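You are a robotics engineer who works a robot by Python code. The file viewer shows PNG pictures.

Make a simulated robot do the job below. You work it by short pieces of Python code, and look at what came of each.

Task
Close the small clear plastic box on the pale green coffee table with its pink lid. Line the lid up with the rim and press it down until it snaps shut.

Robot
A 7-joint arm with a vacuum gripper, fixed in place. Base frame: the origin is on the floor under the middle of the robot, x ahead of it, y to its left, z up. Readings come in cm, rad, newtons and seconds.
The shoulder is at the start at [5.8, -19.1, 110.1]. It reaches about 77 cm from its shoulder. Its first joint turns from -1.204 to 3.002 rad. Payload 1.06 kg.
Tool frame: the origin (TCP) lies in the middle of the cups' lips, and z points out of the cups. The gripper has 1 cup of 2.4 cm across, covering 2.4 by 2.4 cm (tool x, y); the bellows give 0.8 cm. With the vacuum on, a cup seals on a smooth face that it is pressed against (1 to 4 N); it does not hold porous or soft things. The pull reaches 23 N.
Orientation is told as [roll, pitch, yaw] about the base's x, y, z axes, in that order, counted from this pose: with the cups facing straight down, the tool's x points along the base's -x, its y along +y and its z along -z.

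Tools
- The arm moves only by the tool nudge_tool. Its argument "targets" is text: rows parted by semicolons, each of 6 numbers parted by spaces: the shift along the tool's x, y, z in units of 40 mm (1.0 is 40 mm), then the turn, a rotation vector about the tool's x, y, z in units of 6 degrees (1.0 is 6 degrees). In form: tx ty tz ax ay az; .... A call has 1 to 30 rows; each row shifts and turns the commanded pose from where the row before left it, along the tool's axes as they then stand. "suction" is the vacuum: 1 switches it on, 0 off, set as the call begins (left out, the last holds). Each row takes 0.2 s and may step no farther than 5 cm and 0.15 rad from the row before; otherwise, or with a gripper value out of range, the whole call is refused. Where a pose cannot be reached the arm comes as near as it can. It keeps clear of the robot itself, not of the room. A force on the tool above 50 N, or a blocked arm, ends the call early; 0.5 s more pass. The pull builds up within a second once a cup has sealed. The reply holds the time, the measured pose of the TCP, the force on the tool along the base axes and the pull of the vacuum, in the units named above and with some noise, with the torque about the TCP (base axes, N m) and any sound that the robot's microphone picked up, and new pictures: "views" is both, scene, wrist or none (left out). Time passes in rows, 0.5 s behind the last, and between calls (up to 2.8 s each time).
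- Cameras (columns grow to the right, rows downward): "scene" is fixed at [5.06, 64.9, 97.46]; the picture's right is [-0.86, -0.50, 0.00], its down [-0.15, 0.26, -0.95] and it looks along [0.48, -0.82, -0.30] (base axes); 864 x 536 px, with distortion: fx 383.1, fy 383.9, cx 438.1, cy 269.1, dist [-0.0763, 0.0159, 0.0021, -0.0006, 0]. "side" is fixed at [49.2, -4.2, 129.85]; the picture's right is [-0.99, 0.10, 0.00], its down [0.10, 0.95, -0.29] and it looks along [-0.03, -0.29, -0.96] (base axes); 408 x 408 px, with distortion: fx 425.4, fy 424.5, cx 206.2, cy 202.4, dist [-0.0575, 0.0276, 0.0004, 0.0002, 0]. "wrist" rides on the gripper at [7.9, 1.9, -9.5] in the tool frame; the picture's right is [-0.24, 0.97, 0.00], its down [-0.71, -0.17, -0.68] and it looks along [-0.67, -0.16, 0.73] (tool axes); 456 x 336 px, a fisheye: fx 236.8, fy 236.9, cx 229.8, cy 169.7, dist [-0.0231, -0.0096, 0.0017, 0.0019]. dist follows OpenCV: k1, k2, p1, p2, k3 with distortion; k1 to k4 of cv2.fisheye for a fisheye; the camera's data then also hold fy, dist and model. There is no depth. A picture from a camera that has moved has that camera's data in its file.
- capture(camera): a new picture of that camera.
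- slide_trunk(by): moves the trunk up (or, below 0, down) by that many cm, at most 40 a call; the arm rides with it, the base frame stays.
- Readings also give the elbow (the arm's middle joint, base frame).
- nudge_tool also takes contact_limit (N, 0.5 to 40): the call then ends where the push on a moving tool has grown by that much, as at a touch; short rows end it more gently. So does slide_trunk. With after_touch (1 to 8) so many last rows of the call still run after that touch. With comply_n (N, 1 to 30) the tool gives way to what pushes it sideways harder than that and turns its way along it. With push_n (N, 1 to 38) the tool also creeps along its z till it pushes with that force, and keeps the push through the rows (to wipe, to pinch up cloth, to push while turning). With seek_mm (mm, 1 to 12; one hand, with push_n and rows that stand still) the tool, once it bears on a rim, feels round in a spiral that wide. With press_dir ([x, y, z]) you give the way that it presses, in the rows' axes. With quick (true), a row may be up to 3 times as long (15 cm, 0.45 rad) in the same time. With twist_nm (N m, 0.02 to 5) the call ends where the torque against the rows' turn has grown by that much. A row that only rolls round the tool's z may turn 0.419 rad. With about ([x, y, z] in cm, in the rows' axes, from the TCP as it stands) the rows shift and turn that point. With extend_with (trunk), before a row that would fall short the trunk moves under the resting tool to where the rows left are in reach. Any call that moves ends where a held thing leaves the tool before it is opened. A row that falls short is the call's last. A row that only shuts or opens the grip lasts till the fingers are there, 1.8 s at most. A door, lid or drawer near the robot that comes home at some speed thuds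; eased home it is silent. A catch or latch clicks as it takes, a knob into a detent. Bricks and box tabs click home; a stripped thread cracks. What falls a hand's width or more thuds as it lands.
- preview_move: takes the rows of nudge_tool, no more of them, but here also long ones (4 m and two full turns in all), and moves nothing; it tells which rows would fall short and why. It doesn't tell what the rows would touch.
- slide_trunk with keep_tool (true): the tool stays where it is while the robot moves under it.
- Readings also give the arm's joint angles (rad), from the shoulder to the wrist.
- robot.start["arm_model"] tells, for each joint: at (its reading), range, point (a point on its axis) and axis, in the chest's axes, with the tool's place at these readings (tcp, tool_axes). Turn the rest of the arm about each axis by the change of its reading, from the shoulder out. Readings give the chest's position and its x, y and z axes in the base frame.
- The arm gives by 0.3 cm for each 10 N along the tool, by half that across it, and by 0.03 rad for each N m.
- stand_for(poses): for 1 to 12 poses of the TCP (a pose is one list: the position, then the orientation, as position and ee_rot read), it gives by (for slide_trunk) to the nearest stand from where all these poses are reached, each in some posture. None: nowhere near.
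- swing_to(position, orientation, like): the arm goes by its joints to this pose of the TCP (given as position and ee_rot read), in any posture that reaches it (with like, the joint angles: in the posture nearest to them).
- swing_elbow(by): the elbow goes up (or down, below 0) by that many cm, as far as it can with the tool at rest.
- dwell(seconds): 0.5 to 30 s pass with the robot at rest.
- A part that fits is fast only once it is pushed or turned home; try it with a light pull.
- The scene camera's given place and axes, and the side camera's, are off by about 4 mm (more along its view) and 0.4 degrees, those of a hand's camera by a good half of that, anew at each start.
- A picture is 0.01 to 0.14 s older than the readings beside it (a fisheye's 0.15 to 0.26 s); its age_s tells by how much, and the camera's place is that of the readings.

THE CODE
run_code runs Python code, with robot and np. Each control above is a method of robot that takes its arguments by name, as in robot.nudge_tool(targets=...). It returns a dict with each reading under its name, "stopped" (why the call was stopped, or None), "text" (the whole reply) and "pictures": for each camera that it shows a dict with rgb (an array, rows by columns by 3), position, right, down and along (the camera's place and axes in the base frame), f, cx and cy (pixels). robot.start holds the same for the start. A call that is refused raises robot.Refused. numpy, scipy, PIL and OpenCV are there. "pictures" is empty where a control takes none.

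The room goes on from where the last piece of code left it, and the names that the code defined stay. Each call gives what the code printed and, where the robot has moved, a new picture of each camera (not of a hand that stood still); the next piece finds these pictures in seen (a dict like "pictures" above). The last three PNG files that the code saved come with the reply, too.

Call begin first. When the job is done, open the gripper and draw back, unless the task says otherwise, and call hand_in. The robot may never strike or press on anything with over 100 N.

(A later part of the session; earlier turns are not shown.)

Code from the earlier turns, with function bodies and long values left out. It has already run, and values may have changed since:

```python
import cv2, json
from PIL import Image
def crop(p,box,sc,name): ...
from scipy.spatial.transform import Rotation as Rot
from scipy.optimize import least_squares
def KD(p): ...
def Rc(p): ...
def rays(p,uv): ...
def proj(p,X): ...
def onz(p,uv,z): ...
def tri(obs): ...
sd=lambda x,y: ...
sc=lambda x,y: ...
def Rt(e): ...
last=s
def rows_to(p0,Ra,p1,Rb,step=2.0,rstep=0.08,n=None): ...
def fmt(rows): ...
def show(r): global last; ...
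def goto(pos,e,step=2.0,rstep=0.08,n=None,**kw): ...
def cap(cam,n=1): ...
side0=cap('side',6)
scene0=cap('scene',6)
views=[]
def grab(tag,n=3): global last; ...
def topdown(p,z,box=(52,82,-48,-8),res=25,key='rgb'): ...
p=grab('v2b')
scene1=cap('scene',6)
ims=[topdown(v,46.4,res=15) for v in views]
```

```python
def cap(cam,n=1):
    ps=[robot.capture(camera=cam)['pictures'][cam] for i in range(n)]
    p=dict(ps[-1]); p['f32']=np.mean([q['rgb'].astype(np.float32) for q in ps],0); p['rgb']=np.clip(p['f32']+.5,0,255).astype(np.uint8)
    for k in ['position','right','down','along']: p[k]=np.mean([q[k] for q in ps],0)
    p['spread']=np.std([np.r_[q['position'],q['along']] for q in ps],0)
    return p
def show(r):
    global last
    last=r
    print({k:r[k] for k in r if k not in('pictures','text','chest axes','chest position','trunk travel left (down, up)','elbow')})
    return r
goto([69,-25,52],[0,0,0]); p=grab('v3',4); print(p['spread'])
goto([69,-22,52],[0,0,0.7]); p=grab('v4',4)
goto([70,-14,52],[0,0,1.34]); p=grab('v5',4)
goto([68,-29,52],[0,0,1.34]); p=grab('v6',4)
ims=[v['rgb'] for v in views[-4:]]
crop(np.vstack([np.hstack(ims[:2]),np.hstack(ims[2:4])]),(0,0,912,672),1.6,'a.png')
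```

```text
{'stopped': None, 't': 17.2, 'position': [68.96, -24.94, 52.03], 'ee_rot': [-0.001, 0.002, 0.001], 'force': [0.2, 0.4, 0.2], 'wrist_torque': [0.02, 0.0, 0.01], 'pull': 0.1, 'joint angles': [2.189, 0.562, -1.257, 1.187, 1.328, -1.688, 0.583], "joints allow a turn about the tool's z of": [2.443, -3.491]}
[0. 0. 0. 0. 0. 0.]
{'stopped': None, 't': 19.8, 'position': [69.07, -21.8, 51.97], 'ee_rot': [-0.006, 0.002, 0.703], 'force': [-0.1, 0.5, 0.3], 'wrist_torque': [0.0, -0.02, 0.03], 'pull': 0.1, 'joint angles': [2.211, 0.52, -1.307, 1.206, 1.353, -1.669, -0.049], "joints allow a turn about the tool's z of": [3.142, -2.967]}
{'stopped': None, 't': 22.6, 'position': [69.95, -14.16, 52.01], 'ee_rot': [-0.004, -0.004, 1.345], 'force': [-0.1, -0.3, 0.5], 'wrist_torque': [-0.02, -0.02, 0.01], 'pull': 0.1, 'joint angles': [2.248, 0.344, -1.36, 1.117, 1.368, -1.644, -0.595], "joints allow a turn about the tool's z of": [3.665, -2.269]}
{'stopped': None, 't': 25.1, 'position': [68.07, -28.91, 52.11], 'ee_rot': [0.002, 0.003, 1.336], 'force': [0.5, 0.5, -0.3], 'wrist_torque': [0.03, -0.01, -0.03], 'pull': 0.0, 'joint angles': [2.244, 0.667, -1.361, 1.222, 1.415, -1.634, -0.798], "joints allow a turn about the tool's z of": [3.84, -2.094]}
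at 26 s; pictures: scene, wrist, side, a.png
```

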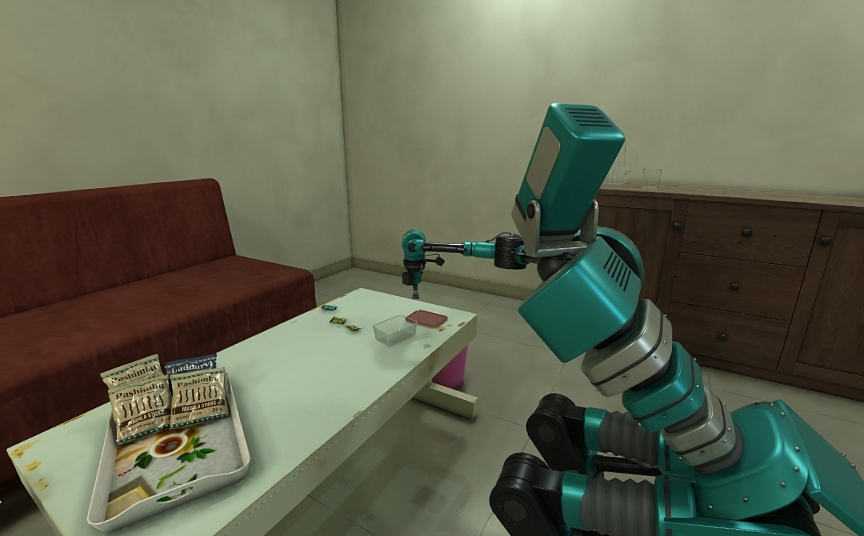

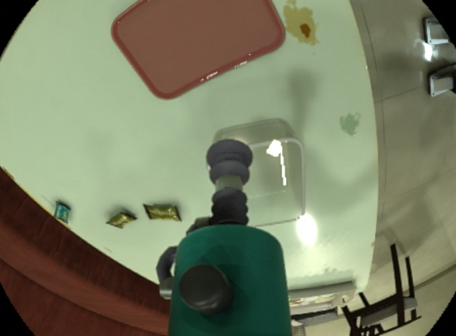

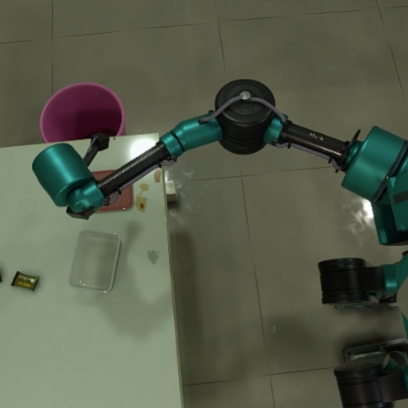

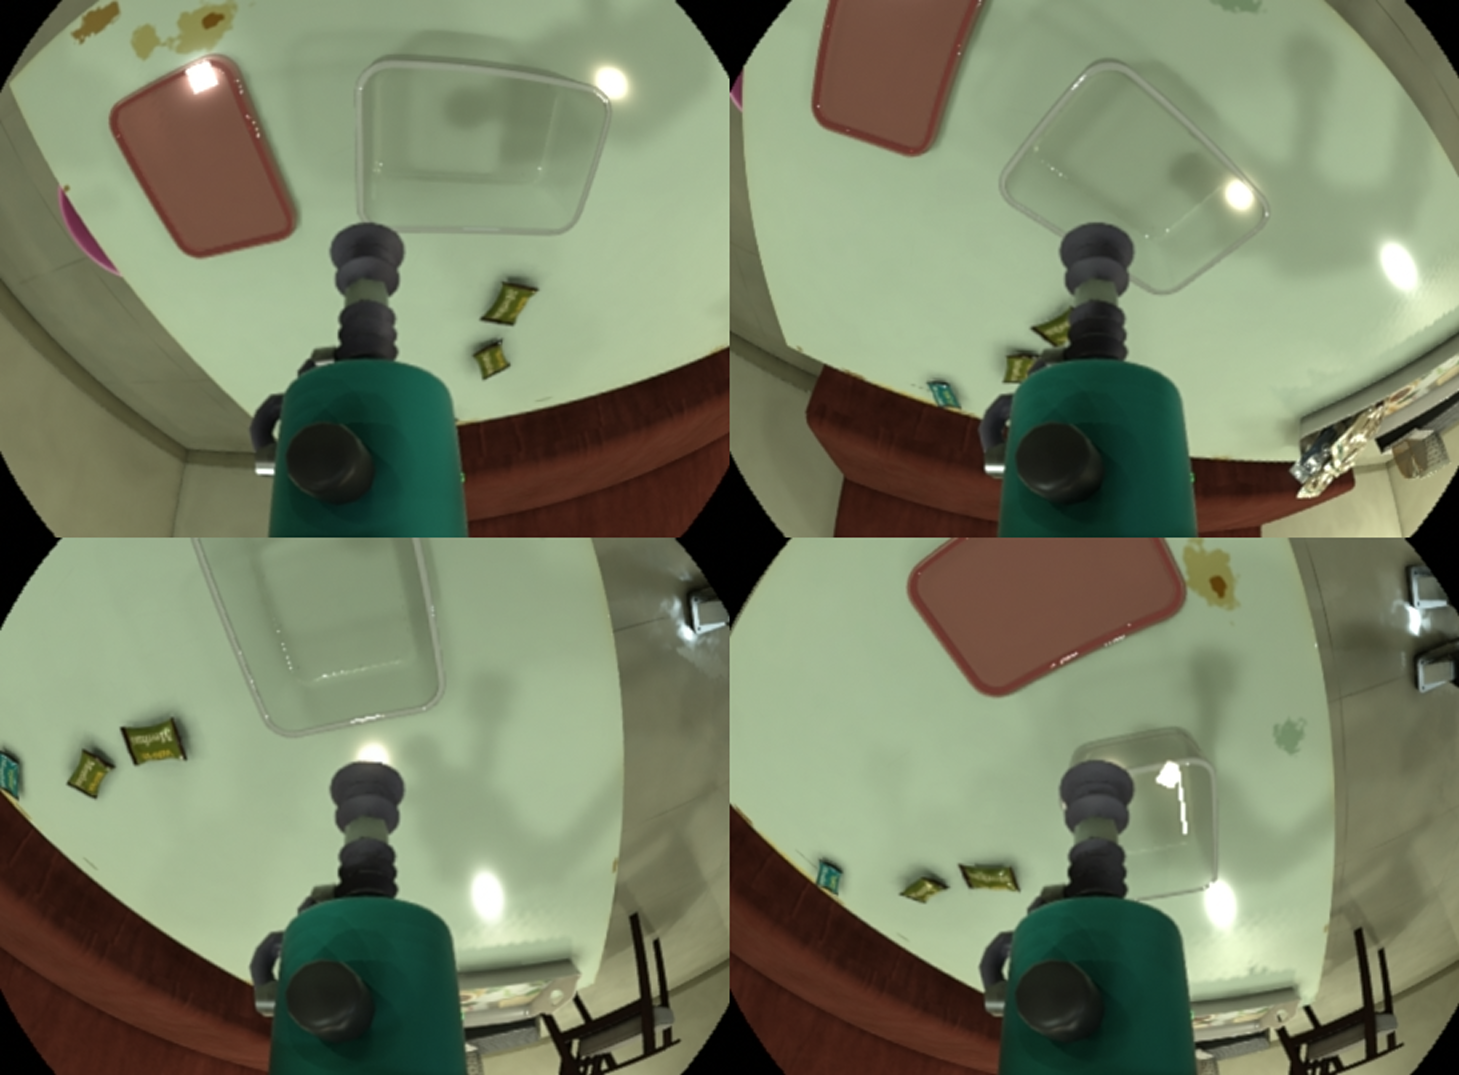

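```python
goto([68,-33,51],[0,0,0.6]); p=grab('v7',2)
goto([68.5,-35.5,50],[0,0,0]); p=grab('v8',2)
goto([67,-30,51],[0,0,-0.9]); p=grab('v9',2)
goto([70,-23,51],[0,0,-0.9]); p=grab('v10',2)
ims=[v['rgb'] for v in views[-4:]]
crop(np.vstack([np.hstack(ims[:2]),np.hstack(ims[2:4])]),(0,0,912,672),1.6,'a.png')
crop(views[-3],(130,20,330,200),6,'b.png')
```

```text
{'stopped': None, 't': 27.9, 'position': [68.02, -33.04, 50.91], 'ee_rot': [0.003, 0.002, 0.603], 'force': [-0.7, 0.6, 0.4], 'wrist_torque': [-0.01, -0.01, -0.01], 'pull': 0.1, 'joint angles': [2.196, 0.696, -1.295, 1.143, 1.372, -1.634, -0.183], "joints allow a turn about the tool's z of": [3.142, -2.793]}
{'stopped': None, 't': 30.4, 'position': [68.55, -35.41, 50.08], 'ee_rot': [-0.002, 0.002, -0.001], 'force': [0.1, 0.3, 0.4], 'wrist_torque': [0.02, 0.0, -0.02], 'pull': 0.0, 'joint angles': [2.18, 0.675, -1.276, 1.025, 1.342, -1.613, 0.321], "joints allow a turn about the tool's z of": [2.793, -3.316]}
{'stopped': None, 't': 33.8, 'position': [66.87, -30.05, 51.03], 'ee_rot': [0.006, -0.002, -0.907], 'force': [0.6, -0.3, -0.3], 'wrist_torque': [0.0, 0.0, 0.04], 'pull': 0.0, 'joint angles': [2.131, 0.709, -1.225, 1.29, 1.326, -1.667, 1.44], "joints allow a turn about the tool's z of": [1.571, -4.363]}
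{'stopped': None, 't': 35.5, 'position': [70.04, -22.98, 50.86], 'ee_rot': [-0.006, 0.002, -0.898], 'force': [0.1, -0.2, 0.2], 'wrist_torque': [0.0, 0.0, -0.02], 'pull': 0.1, 'joint angles': [2.175, 0.471, -1.243, 1.08, 1.286, -1.674, 1.459], "joints allow a turn about the tool's z of": [1.571, -4.363]}
at 36 s; pictures: scene, wrist, side, a.png, b.png
```

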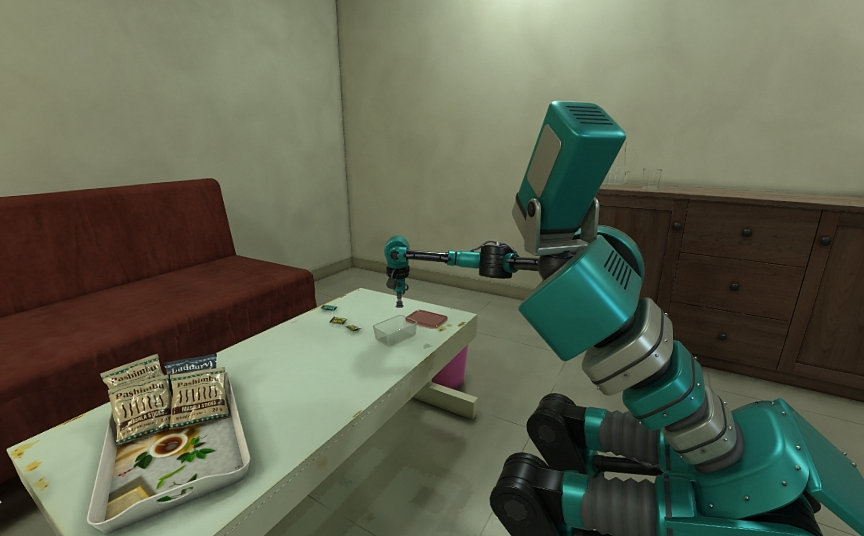

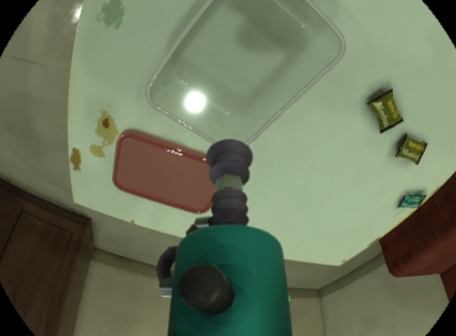

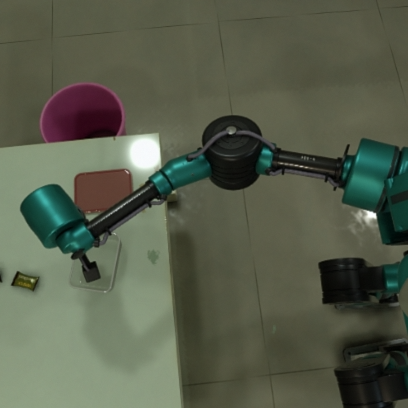

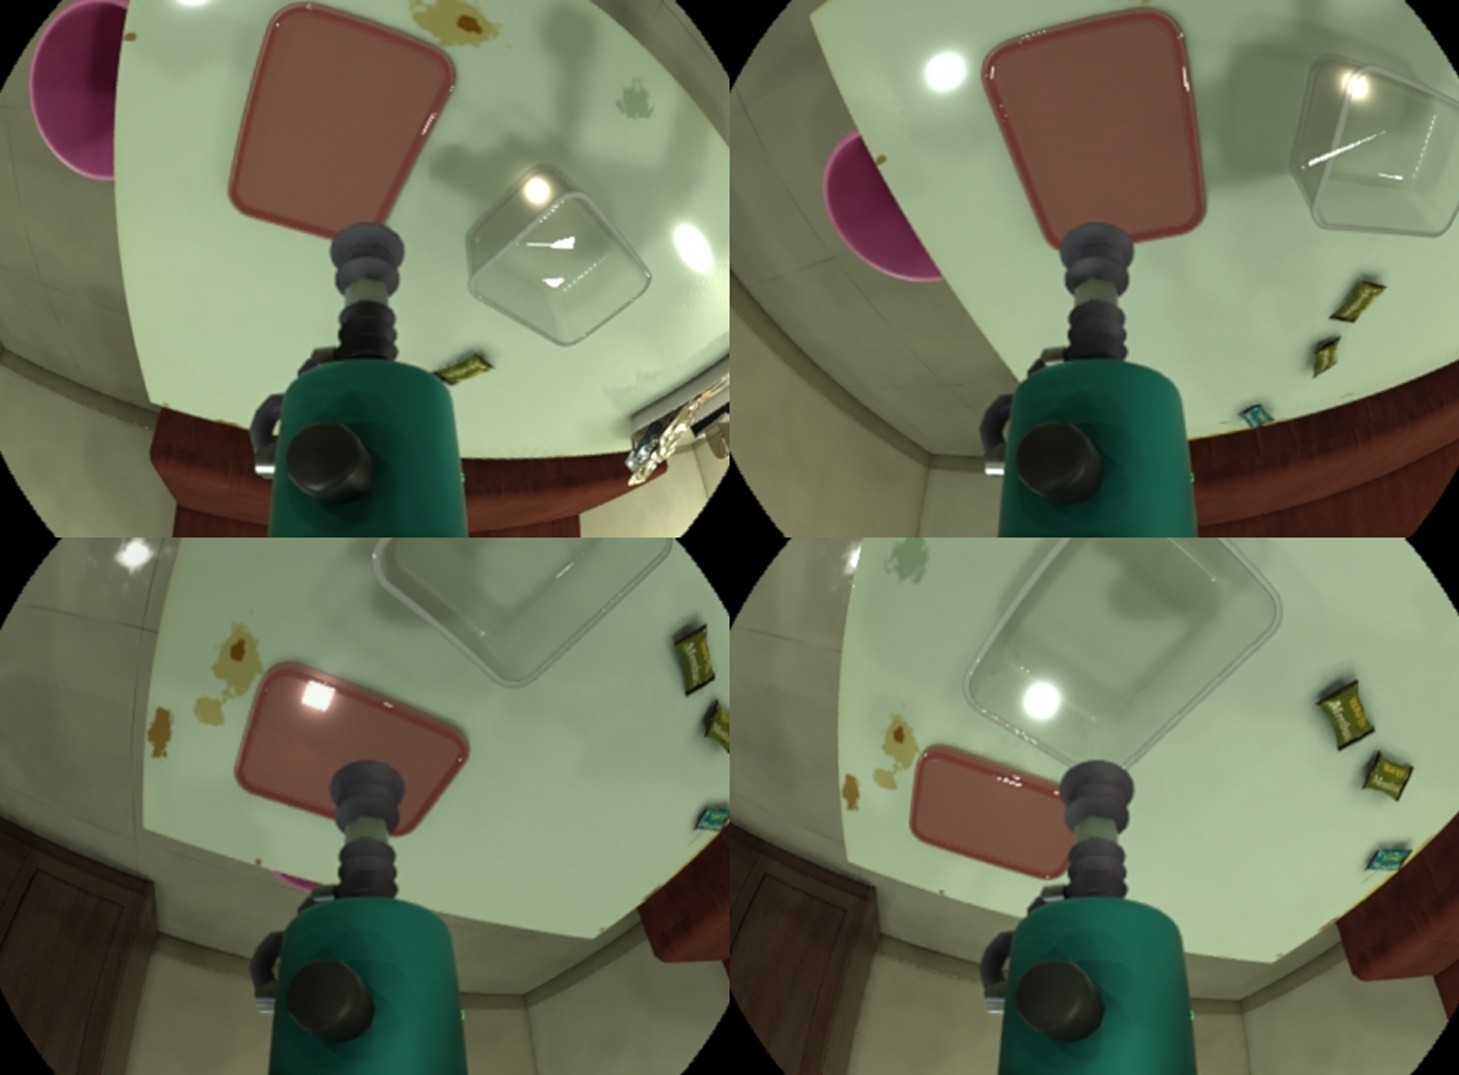

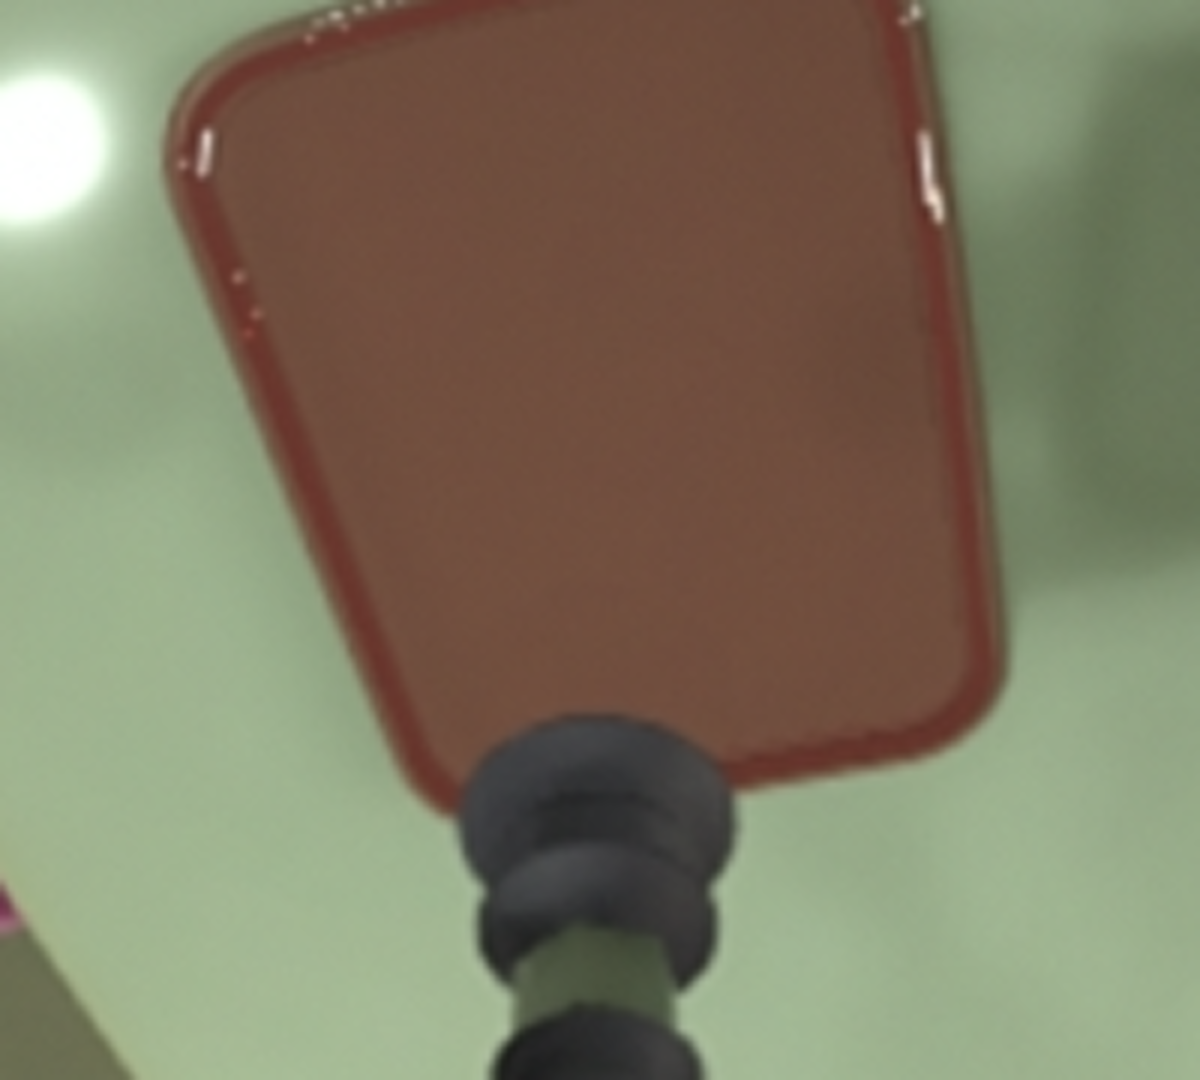

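```python
feats={'spot':(60.3,-31.4),'spot2':(59.6,-35.6),'green':(58.7,-20.1),'brown':(56.3,-38.6),'corner':(55.4,-48.2),'dot':(65.6,-47.7)}
rowsI=[]
for n,(x,y) in feats.items():
    rowsI.append(np.hstack([topdown(v,41.9,(x-2.5,x+2.5,y-2.5,y+2.5),res=24)[:120,:120] for v in views+[side0]]))
Image.fromarray(np.vstack(rowsI)).save('a.png')
print([v['tag'] for v in views])
for v in views:
    R=Rt(v['e']); print(v['tag'],(R.T@(v['position']-v['tcp'])).round(2),(Rc(v)@R)[2].round(4),(Rc(v)@R)[0].round(4))
```

```text
['v0', 'v1', 'v2', 'v2b', 'v3', 'v4', 'v5', 'v6', 'v7', 'v8', 'v9', 'v10']
v0 [ 7.78  1.87 -9.52] [-0.6649 -0.162   0.7292] [-0.2354  0.9719  0.0012]
v1 [ 7.79  2.1  -9.49] [-0.667  -0.161   0.7274] [-0.2357  0.9718 -0.0011]
v2 [ 7.73  2.14 -9.44] [-0.6673 -0.1589  0.7276] [-0.2334  0.9724 -0.0017]
v2b [ 7.73  2.13 -9.44] [-0.6673 -0.1589  0.7277] [-0.2335  0.9724 -0.0017]
v3 [ 7.82  1.92 -9.37] [-0.6673 -0.1622  0.7269] [-2.355e-01  9.719e-01  6.000e-04]
v4 [ 7.81  1.9  -9.3 ] [-0.6676 -0.1603  0.727 ] [-2.334e-01  9.724e-01  1.000e-04]
v5 [ 7.76  1.9  -9.62] [-0.6643 -0.1644  0.7292] [-0.2386  0.9711  0.0015]
v6 [ 7.82  1.91 -9.44] [-0.6667 -0.1626  0.7273] [-0.2357  0.9718  0.0013]
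v7 [ 7.75  2.06 -9.51] [-0.6641 -0.1629  0.7297] [-0.2349  0.972   0.0032]
v8 [ 7.99  1.99 -9.45] [-0.6659 -0.1639  0.7278] [-2.388e-01  9.711e-01  2.000e-04]
v9 [ 7.89  2.12 -9.39] [-0.6669 -0.1612  0.7275] [-0.2363  0.9717 -0.0013]
v10 [ 7.83  1.98 -9.49] [-0.6653 -0.1607  0.7291] [-2.357e-01  9.718e-01 -9.000e-04]
at 36 s; pictures: a.png
```

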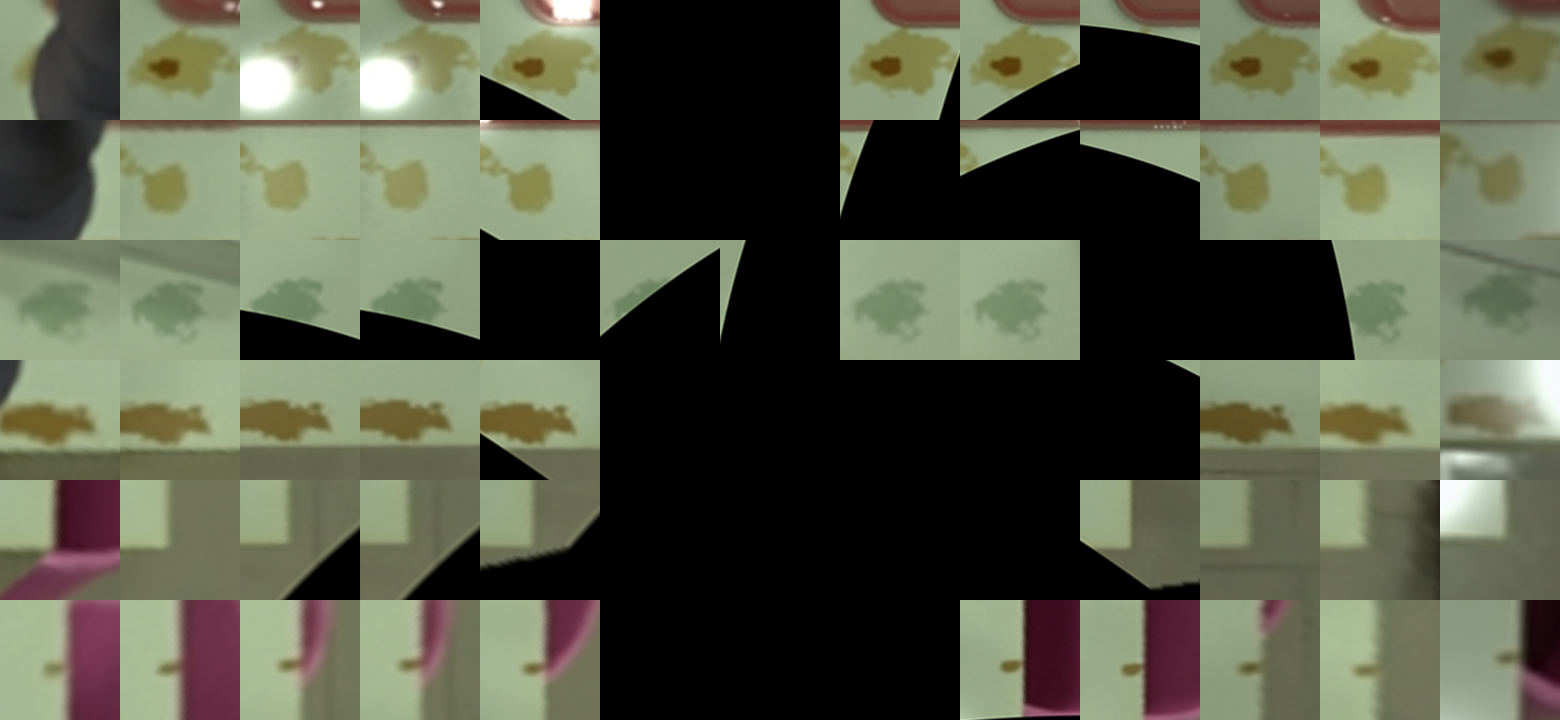

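```python
from scipy.ndimage import map_coordinates, gaussian_filter1d, gaussian_filter
def rr_template(ns=14,nc=3):
    # rows: sx,sy (multiples of a-r,b-r), normal
    T=[]
    for t in np.linspace(-.95,.95,ns): T+= [(t,1,0,1),(t,-1,0,-1)]
    for t in np.linspace(-.95,.95,ns*3//4): T+= [(1,t,1,0),(-1,t,-1,0)]
    for sx in(1,-1):
        for sy in(1,-1):
            for a in np.linspace(0,np.pi/2,nc+2)[1:-1]: T.append((sx,sy,sx*np.cos(a),sy*np.sin(a)))
    return np.array(T)
TT=rr_template()
def rr(cx,cy,yaw,a,b,r,z,T=TT,off=0):
    x=T[:,0]*(a-r)+T[:,2]*(r+off); y=T[:,1]*(b-r)+T[:,3]*(r+off)
    c,s_=np.cos(yaw),np.sin(yaw)
    return np.c_[cx+c*x-s_*y,cy+s_*x+c*y,np.full(len(T),z)]
def rr_n(p,cx,cy,yaw,a,b,r,z,T=TT):
    X=rr(cx,cy,yaw,a,b,r,z,T); c,s_=np.cos(yaw),np.sin(yaw)
    n=np.c_[c*T[:,2]-s_*T[:,3],s_*T[:,2]+c*T[:,3],np.zeros(len(T))]; t=np.c_[-n[:,1],n[:,0],n[:,2]]
    u=proj(p,X); tt=proj(p,X+.01*t)-u; nn=proj(p,X+.01*n)-u
    N=np.c_[tt[:,1],-tt[:,0]]; N/=np.linalg.norm(N,axis=1)[:,None]; N*=np.sign((N*nn).sum(1))[:,None]
    return u,N
gm=np.zeros((336,456),np.uint8)
cv2.fillPoly(gm,[np.array([(203,150),(215,135),(245,135),(257,150),(254,222),(280,228),(293,260),(298,336),(163,336),(152,290),(156,250),(185,218),(206,210)])],1)
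yy,xx=np.mgrid[:336,:456]; gm[np.hypot(xx-229.8,yy-169.7)>245]=1; gm[:4]=1;gm[-4:]=1;gm[:,:4]=1;gm[:,-4:]=1
def valid(p,u):
    h,w=p['rgb'].shape[:2]
    ok=(u[:,0]>4)&(u[:,0]<w-5)&(u[:,1]>4)&(u[:,1]<h-5)
    if p['model']=='fisheye':
        ok[ok]&=gm[u[ok,1].round().astype(int),u[ok,0].round().astype(int)]==0
    return ok
def prof(img,u,N,ts):
    tang=np.c_[-N[:,1],N[:,0]]
    out=0
    for k in(-1.5,-.5,.5,1.5):
        P=u[:,None]+N[:,None]*ts[None,:,None]+k*tang[:,None]
        out=out+map_coordinates(img,[P[...,1],P[...,0]],order=1,mode='nearest')
    return out/4
def lid_edges(p,u,N,w=6):
    f=p['f32'] if 'f32' in p else p['rgb'].astype(np.float32)
    ts=np.arange(-w,w+.01,.25); pr=prof(f[...,1],u,N,ts); mx=prof(f[...,2],u,N,ts)
    g=gaussian_filter1d(pr,2.5,axis=1,order=1)*4
    i=g.argmax(1); ok=valid(p,u)&(g.max(1)>8)&(i>1)&(i<len(ts)-2)&(mx.max(1)<185)
    return u+N*ts[i][:,None],ok
def rim_edges(p,u,N,w=6):
    f=p['f32'] if 'f32' in p else p['rgb'].astype(np.float32)
    gr=-(f[...,1]-.4*f[...,0]-.6*f[...,2])
    ts=np.arange(-w-3,w+3.01,.25); pr=prof(gr,u,N,ts); mx=prof(f[...,2],u,N,ts)
    g=-gaussian_filter1d(pr,6,axis=1,order=2,mode='nearest')*16
    g=g[:,12:-12];ts=ts[12:-12]
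    i=g.argmax(1); ok=valid(p,u)&(g.max(1)>.5)&(i>1)&(i<len(ts)-2)&(mx.max(1)<200)
    return u+N*ts[i][:,None],ok
def adj(p,m,d=None):
    # m: mount correction in camera axes (shift cm, rotvec)
    q=dict(p);R=Rc(p); pos=p['position']+R.T@m[:3]; R=Rot.from_rotvec(m[3:]).as_matrix().T@R
    if d is not None: pos=pos+d[:3]; R=R@Rot.from_rotvec(d[3:]).as_matrix().T
    q['position']=pos;q['right'],q['down'],q['along']=R; return q
def overlay(p,pts,sc=3,box=None):
    h,w=p['rgb'].shape[:2]; box=box or(0,0,w,h)
    im=cv2.resize(p['rgb'][box[1]:box[3],box[0]:box[2]],None,fx=sc,fy=sc,interpolation=cv2.INTER_CUBIC)
    for u,c in pts:
        for x,y in u:
            if abs(x)<5000 and abs(y)<5000: cv2.circle(im,(int(round((x-box[0]+.5)*sc-.5)),int(round((y-box[1]+.5)*sc-.5))),1,c,-1)
    return im
lid=[68.2,-35.1,0,6.35,4.72,1.5]; rim=[69.9,-19.3,1.35,5.95,4.3,1.3,46.4]
ims=[]
for v in [views[i] for i in(2,4,5,8,9,11)]:
    u,N=rr_n(v,*rim); e,ok=rim_edges(v,u,N); u2,N2=rr_n(v,*lid,42.3); e2,ok2=lid_edges(v,u2,N2)
    ims.append(overlay(v,[(u,(255,0,0)),(e[ok],(0,0,255)),(u2,(255,255,0)),(e2[ok2],(0,0,255))],2,(40,0,440,230)))
Image.fromarray(np.vstack([np.hstack(ims[i:i+2]) for i in(0,2,4)])).save('a.png')
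```

```text
at 36 s; pictures: a.png
```

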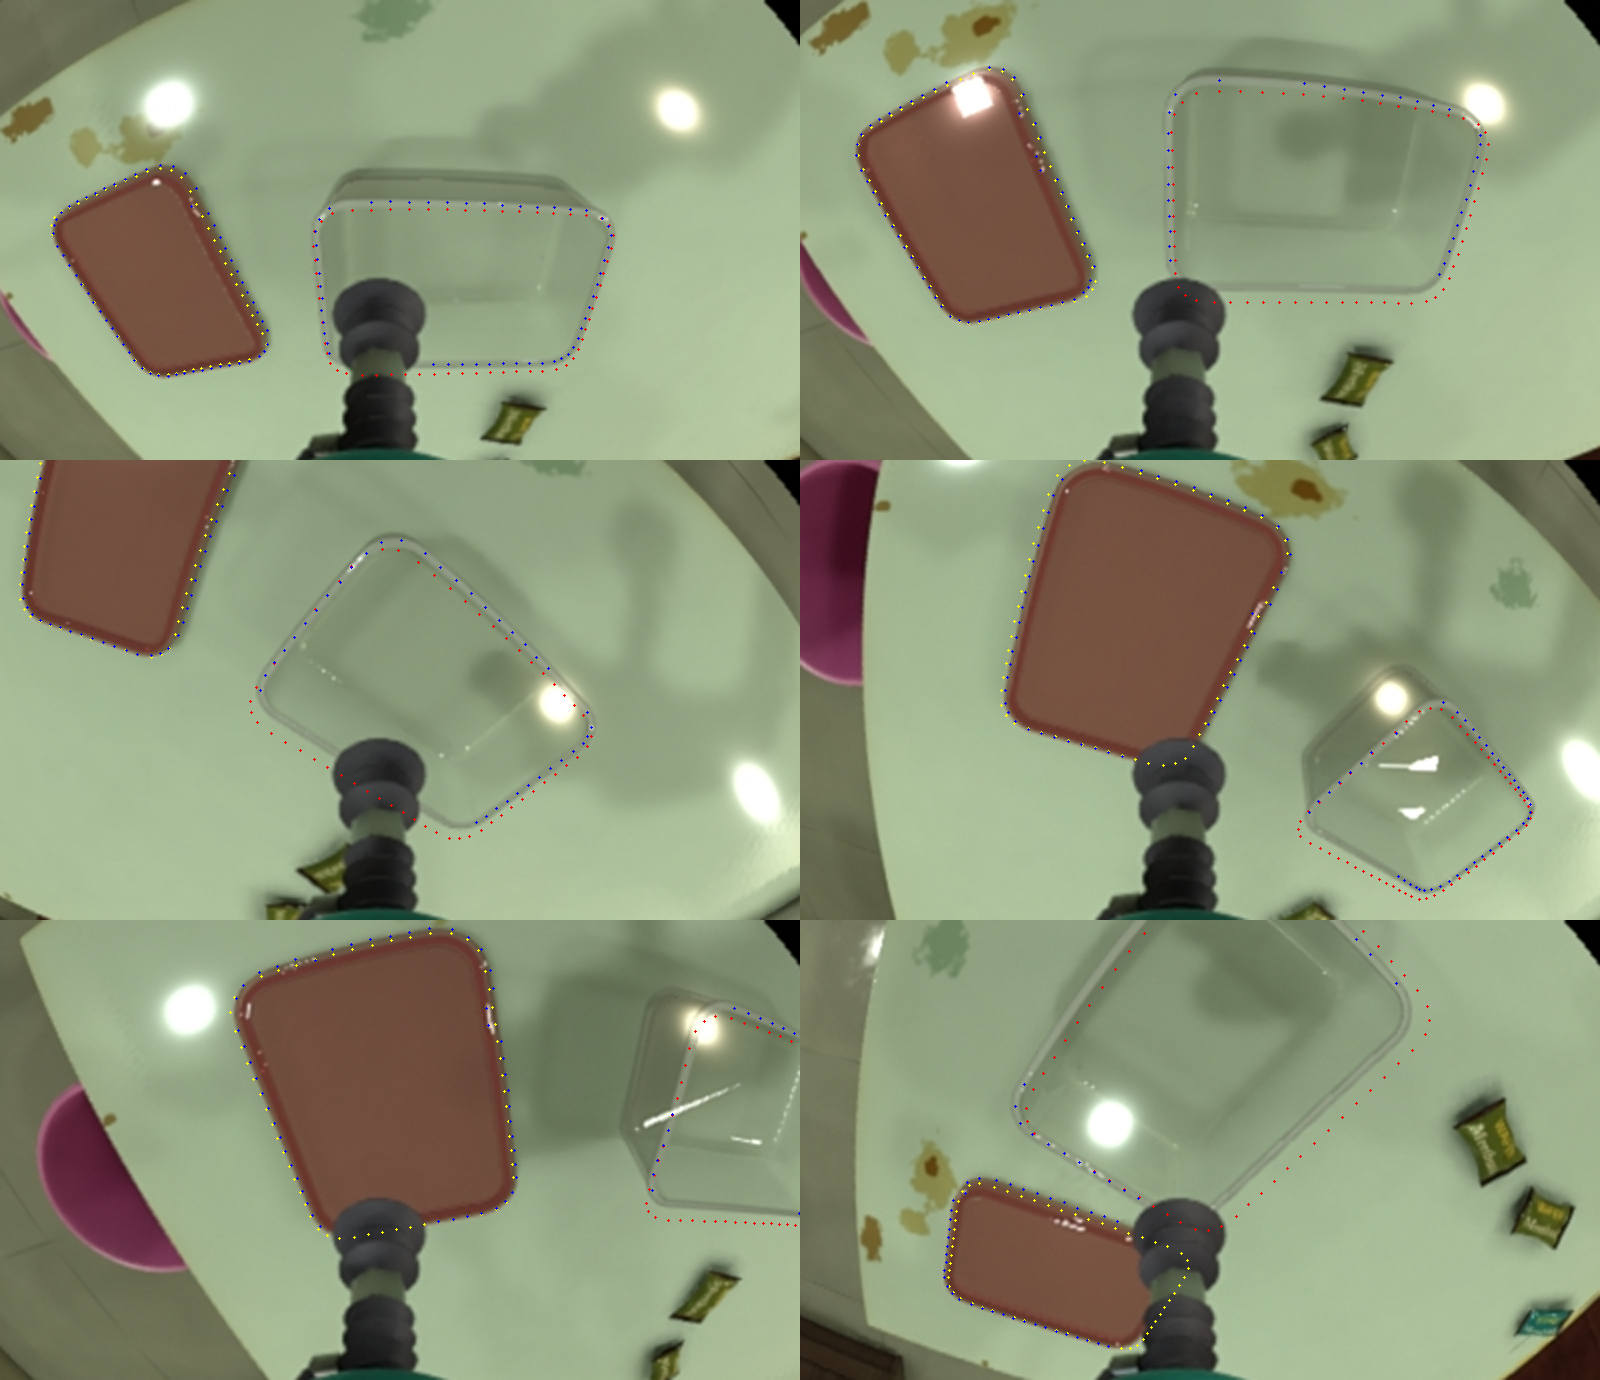

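```python
# stain observations by template matching in rectified patches
fviews={'spot':[1,4,7,8,10,11],'spot2':[1,2,4,10,11],'green':[1,0,7,8],'brown':[1,2,4,10,11],'corner':[1,2,4,10,11],'dot':[1,2,4,8,9,10,11]}
fc={'spot':(60.0,-30.9),'spot2':(59.25,-35.0),'green':(58.3,-19.6),'brown':(56.15,-37.9),'corner':(55.1,-47.7),'dot':(65.25,-47.3)}
fobs=[]
for n,idx in fviews.items():
    x,y=fc[n];res=40;h={'spot':.9,'dot':.7,'brown':1.6,'green':1.5}.get(n,1.1)
    tp=topdown(views[idx[0]],41.9,(x-h,x+h,y-h,y+h),res,'f32')[...,2]
    for i in idx:
        im=topdown(views[i],41.9,(x-h-.6,x+h+.6,y-h-.6,y+h+.6),res,'f32')[...,2]
        r=cv2.matchTemplate(im,tp,cv2.TM_CCOEFF_NORMED); _,mv,_,ml=cv2.minMaxLoc(r)
        X=[x-(ml[1]/res-.6),y-(ml[0]/res-.6),41.9]
        if mv>.85: fobs.append((n,i,proj(views[i],X)[0]))
        print(n,i,round(mv,2),np.round(X,2),end=' | ')
    print()
fn=list(fc)
VI=[1,2,4,5,6,7,8,9,10,11]
def unpack(x):
    return dict(m=x[:6],lid=x[6:12],zt=x[12],lh=x[13],ld=x[14],rim=x[15:22],f=x[22:34].reshape(-1,2),d=x[34:].reshape(-1,6))
x=np.r_[np.zeros(6),68.2,-35.1,0,6.3,4.65,1.5,41.9,.7,.1,69.4,-19.15,1.35,5.95,4.25,1.3,46.4,np.array([fc[n] for n in fn]).ravel(),np.zeros(6*len(VI))]
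def lid_sil(p,lid,zt,lh,ld):
    u0,N=rr_n(p,*lid,zt+.1); u1=proj(p,rr(*lid,zt+lh,off=-ld))
    k=((u1-u0)*N).sum(1)>0
    return np.where(k[:,None],u1,u0),N
def getobs(x,w):
    q=unpack(x);O=[]
    for j,i in enumerate(VI):
        p=adj(views[i],q['m'],q['d'][j])
        u,N=lid_sil(p,q['lid'],q['zt'],q['lh'],q['ld']); e,ok=lid_edges(p,u,N,w)
        u,N2=rr_n(p,*q['rim']); e2,ok2=rim_edges(p,u,N2,w)
        if i==1: ok2[:]=False
        O.append((e,ok,N,e2,ok2,N2))
    return O
def resid(x,O,sp,sr,parts=False):
    q=unpack(x);R1=[];R2=[];R3=[]
    for j,i in enumerate(VI):
        p=adj(views[i],q['m'],q['d'][j]); e,ok,N,e2,ok2,N2=O[j]
        u0=proj(p,rr(*q['lid'],q['zt']+.1));u1=proj(p,rr(*q['lid'],q['zt']+q['lh'],off=-q['ld']))
        R1.append(np.maximum(((u0-e)*N).sum(1),((u1-e)*N).sum(1))[ok])
        R2.append(((proj(p,rr(*q['rim']))-e2)*N2).sum(1)[ok2])
        for n,ii,uv in fobs:
            if ii==i:R3.append(proj(p,np.r_[q['f'][fn.index(n)],q['zt']])[0]-uv)
    R1,R2,R3=map(np.concatenate,(R1,R2,R3))
    if parts: return R1,R2,R3
    return np.r_[R1/.8,R2/.8,R3/.35,q['m'][:3]/.2,q['m'][3:]/.004,(q['d'][:,:3]/sp).ravel(),(q['d'][:,3:]/sr).ravel(),(q['ld']-.1)/.1]
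np.set_printoptions(suppress=True,precision=3,linewidth=160)
for w in(6,4):
    O=getobs(x,w); sol=least_squares(resid,x,args=(O,.05,.002),loss='soft_l1',x_scale='jac',max_nfev=15); x=sol.x
    print([np.median(abs(r)).round(2) for r in resid(x,O,1,1,True)],sol.cost)
q=unpack(x)
for k in q: print(k,q[k])
```

```text
spot 1 1.0 [ 60.  -30.9  41.9] | spot 4 0.98 [ 60.  -31.1  41.9] | spot 7 0.99 [ 60.08 -30.98  41.9 ] | spot 8 0.99 [ 60.08 -30.98  41.9 ] | spot 10 0.99 [ 60.05 -30.95  41.9 ] | spot 11 0.99 [ 59.98 -30.92  41.9 ] | 
spot2 1 1.0 [ 59.25 -35.    41.9 ] | spot2 2 0.99 [ 59.38 -35.05  41.9 ] | spot2 4 0.99 [ 59.25 -35.2   41.9 ] | spot2 10 0.99 [ 59.28 -35.05  41.9 ] | spot2 11 0.99 [ 59.25 -35.    41.9 ] | 
green 1 1.0 [ 58.3 -19.6  41.9] | green 0 0.98 [ 58.32 -19.85  41.9 ] | green 7 0.88 [ 58.28 -19.68  41.9 ] | green 8 0.87 [ 58.28 -19.75  41.9 ] | 
brown 1 1.0 [ 56.15 -37.9   41.9 ] | brown 2 0.99 [ 56.28 -37.95  41.9 ] | brown 4 0.91 [ 56.18 -38.22  41.9 ] | brown 10 0.97 [ 56.18 -38.    41.9 ] | brown 11 0.97 [ 56.12 -37.92  41.9 ] | 
corner 1 1.0 [ 55.1 -47.7  41.9] | corner 2 0.99 [ 55.3  -47.68  41.9 ] | corner 4 0.74 [ 54.65 -48.    41.9 ] | corner 10 0.98 [ 55.12 -47.75  41.9 ] | corner 11 0.98 [ 55.1 -47.6  41.9] | 
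dot 1 1.0 [ 65.25 -47.3   41.9 ] | dot 2 0.91 [ 65.4  -47.32  41.9 ] | dot 4 0.9 [ 65.25 -47.5   41.9 ] | dot 8 0.94 [ 65.35 -47.42  41.9 ] | dot 9 0.96 [ 65.2  -47.45  41.9 ] | dot 10 0.93 [ 65.25 -47.38  41.9 ] | dot 11 0.96 [ 65.15 -47.12  41.9 ] | 
[np.float64(0.13), np.float64(0.17), np.float64(0.1)] 139.39267784818915
[np.float64(0.11), np.float64(0.2), np.float64(0.09)] 51.438002661082706
m [ 0.031 -0.02  -0.024 -0.003 -0.     0.002]
lid [ 68.031 -34.873  -0.001   6.293   4.629   1.731]
zt 41.92807983262891
lh 0.7590463130776437
ld 0.0007454904139891763
rim [ 69.358 -19.348   1.332   5.778   4.092   1.328  46.489]
f [[ 60.054 -30.922]
 [ 59.295 -35.034]
 [ 58.279 -19.627]
 [ 56.191 -37.97 ]
 [ 55.133 -47.717]
 [ 65.264 -47.356]]
d [[-0.003 -0.03  -0.002 -0.001  0.     0.001]
 [-0.004 -0.056 -0.021 -0.001  0.002 -0.003]
 [ 0.028  0.122  0.025  0.    -0.001 -0.001]
 [-0.019 -0.019  0.162 -0.001  0.    -0.001]
 [ 0.013  0.017 -0.095  0.     0.     0.   ]
 [-0.006  0.013 -0.04   0.     0.     0.   ]
 [-0.036 -0.019  0.024  0.002 -0.     0.   ]
 [ 0.023  0.01  -0.008  0.001 -0.001  0.001]
 [-0.022  0.01  -0.02   0.     0.001  0.001]
 [ 0.024  0.003  0.042 -0.    -0.001  0.001]]
at 36 s; pictures: none, as the robot has not moved
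```

```python
mpos=np.mean([Rt(v['e']).T@(v['position']-v['tcp']) for v in views],0)
mR=Rot.from_matrix([Rc(v)@Rt(v['e']) for v in views]).mean().as_matrix()
def fromtcp(v):
    q=dict(v);R=Rt(v['e']); q['position']=v['tcp']+R@mpos; q['right'],q['down'],q['along']=mR@R.T; return q
views_raw=views; views=[fromtcp(v) for v in views_raw]
xr=x.copy(); x[34:]=0
for w in(5,4):
    O=getobs(x,w); sol=least_squares(resid,x,args=(O,.05,.002),loss='soft_l1',x_scale='jac',max_nfev=15); x=sol.x
    print([np.median(abs(r)).round(2) for r in resid(x,O,1,1,True)],sol.cost)
q=unpack(x)
for k in q: print(k,q[k])
ims=[]
for j in (1,2,3,6,7,9):
    v=adj(views[VI[j]],q['m'],q['d'][j])
    ims.append(overlay(v,[(proj(v,rr(*q['rim'])),(255,0,0)),(lid_sil(v,q['lid'],q['zt'],q['lh'],q['ld'])[0],(255,255,0))],2,(40,0,440,230)))
Image.fromarray(np.vstack([np.hstack(ims[i:i+2]) for i in(0,2,4)])).save('a.png')
```

```text
[np.float64(0.11), np.float64(0.16), np.float64(0.09)] 51.51427475812338
[np.float64(0.04), np.float64(0.21), np.float64(0.09)] 46.55807861288316
m [-0.053 -0.058 -0.036 -0.002  0.003 -0.002]
lid [ 67.995 -34.929   0.004   6.286   4.63    1.738]
zt 41.9244806274682
lh 0.753157622424323
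ld 0.004358439880327564
rim [ 69.257 -19.396   1.337   5.78    4.088   1.319  46.46 ]
f [[ 60.001 -31.024]
 [ 59.263 -35.141]
 [ 58.175 -19.749]
 [ 56.176 -38.097]
 [ 55.176 -47.845]
 [ 65.299 -47.404]]
d [[ 0.004 -0.02   0.015 -0.001 -0.001  0.001]
 [ 0.031  0.032 -0.019  0.001  0.001 -0.   ]
 [ 0.028  0.018 -0.038 -0.    -0.    -0.001]
 [-0.012 -0.061  0.029 -0.001 -0.     0.   ]
 [ 0.002  0.03   0.009  0.001 -0.     0.   ]
 [ 0.019 -0.    -0.046  0.    -0.    -0.   ]
 [-0.036  0.013  0.049  0.     0.     0.001]
 [-0.077 -0.032 -0.003  0.001  0.001 -0.001]
 [ 0.023  0.041 -0.059  0.    -0.     0.001]
 [-0.013 -0.039  0.065 -0.001 -0.     0.   ]]
at 36 s; pictures: a.png
```

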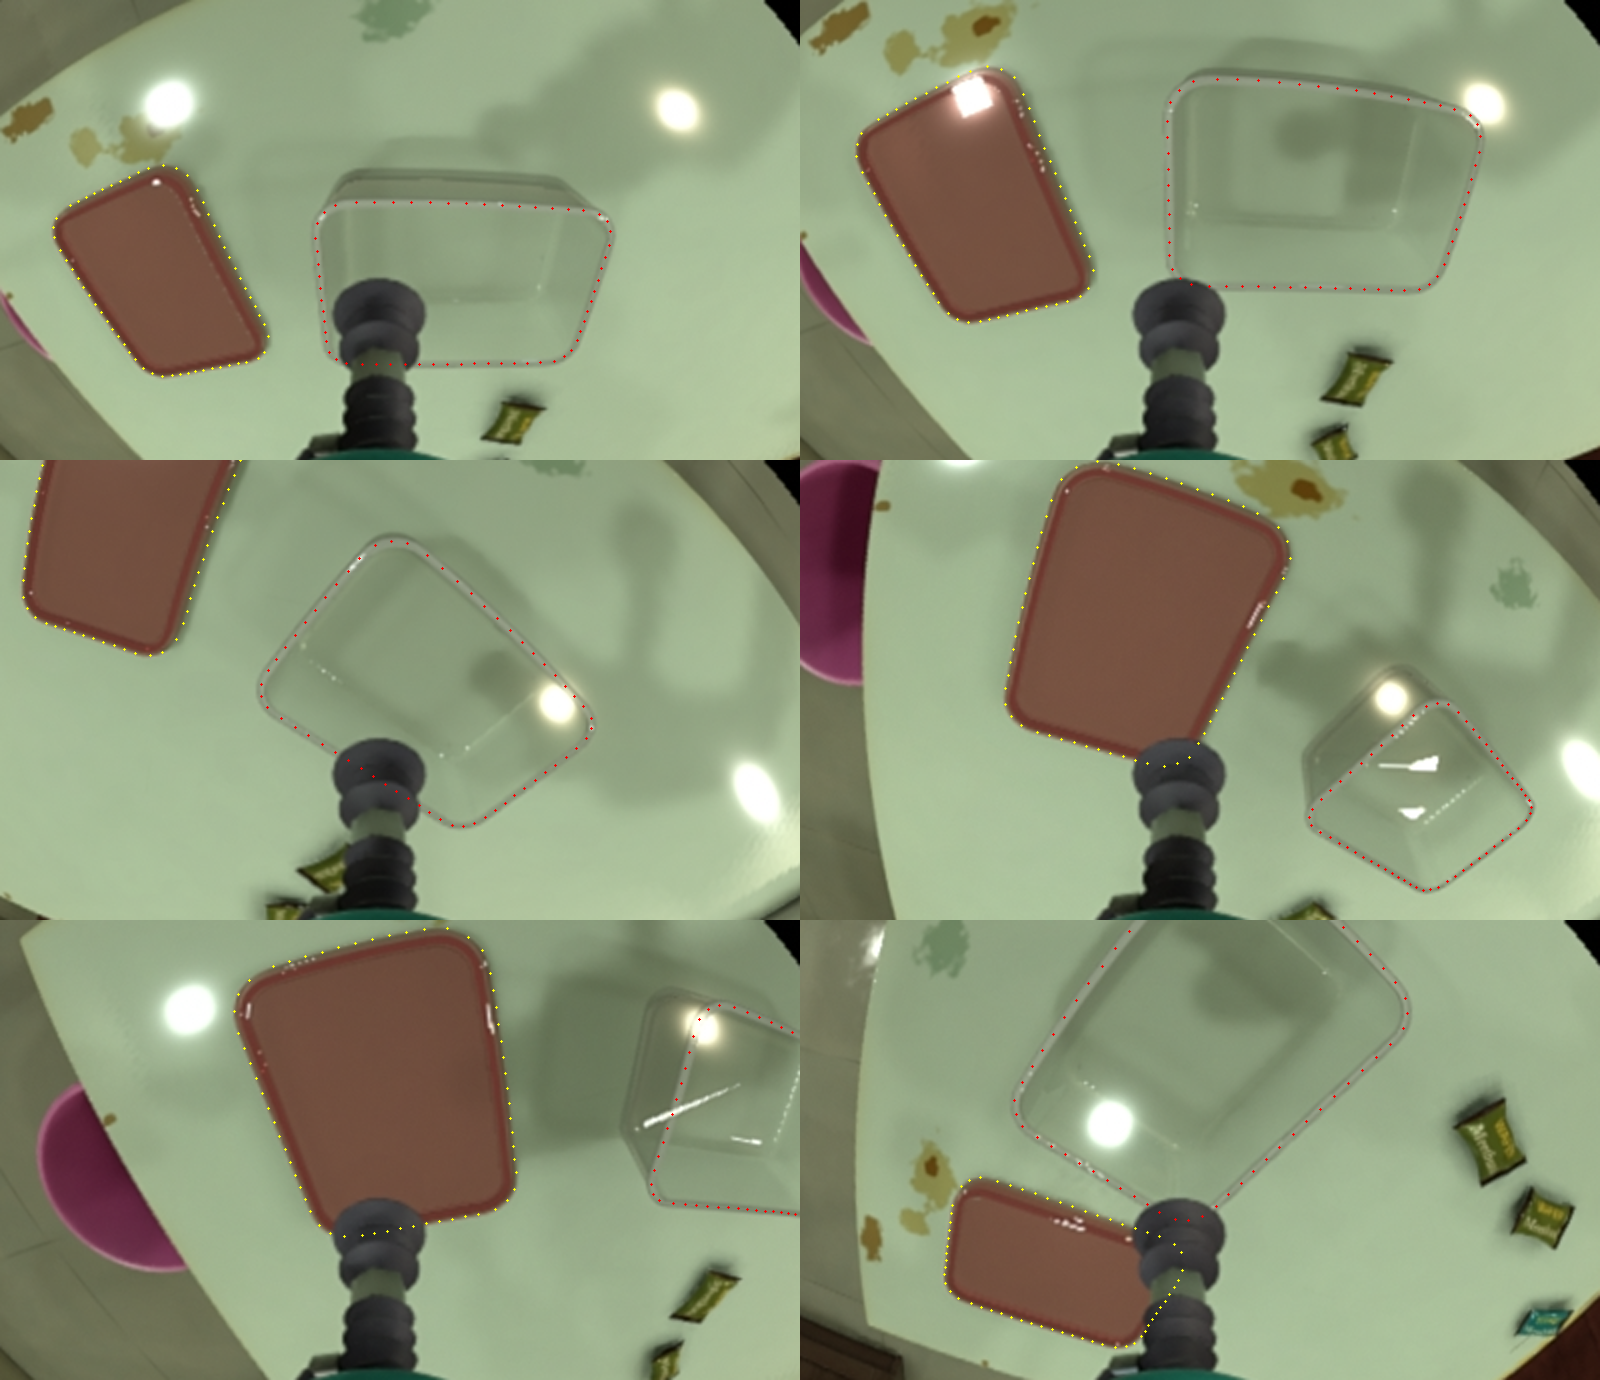

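```python
M=q['m'].copy(); LID=q['lid'].copy(); RIM=q['rim'].copy(); ZT=q['zt']; LH=q['lh']
def look(n=1):
    global last
    r=robot.dwell(seconds=0.5); last=r
    p=cap('wrist',n); p['tcp']=np.array(r['position']); p['e']=np.array(r['ee_rot']); return adj(fromtcp(p),M)
goto([68.0,-34.92,51],[0,0,-1.335])
goto([68.0,-34.92,44.2],[0,0,-1.335],step=1.0)
p=look(2)
Image.fromarray(overlay(p,[(proj(p,rr(*RIM)),(255,0,0)),(lid_sil(p,LID,ZT,LH,0)[0],(255,255,0))],3)).save('a.png')
```

```text
{'stopped': None, 't': 37.8, 'position': [68.09, -35.16, 50.97], 'ee_rot': [0.006, -0.001, -1.334], 'force': [-0.2, 0.4, -0.5], 'wrist_torque': [0.02, 0.01, 0.01], 'pull': 0.0, 'joint angles': [2.15, 0.693, -1.192, 1.089, 1.295, -1.665, 1.681], "joints allow a turn about the tool's z of": [1.396, -4.712]}
{'stopped': None, 't': 39.6, 'position': [67.86, -34.68, 44.29], 'ee_rot': [0.004, -0.004, -1.343], 'force': [-0.1, -0.2, 0.1], 'wrist_torque': [0.0, -0.03, -0.01], 'pull': 0.0, 'joint angles': [2.046, 0.656, -1.23, 1.026, 1.269, -1.52, 1.67], "joints allow a turn about the tool's z of": [1.396, -4.712]}
at 40 s; pictures: scene, wrist, side, a.png
```

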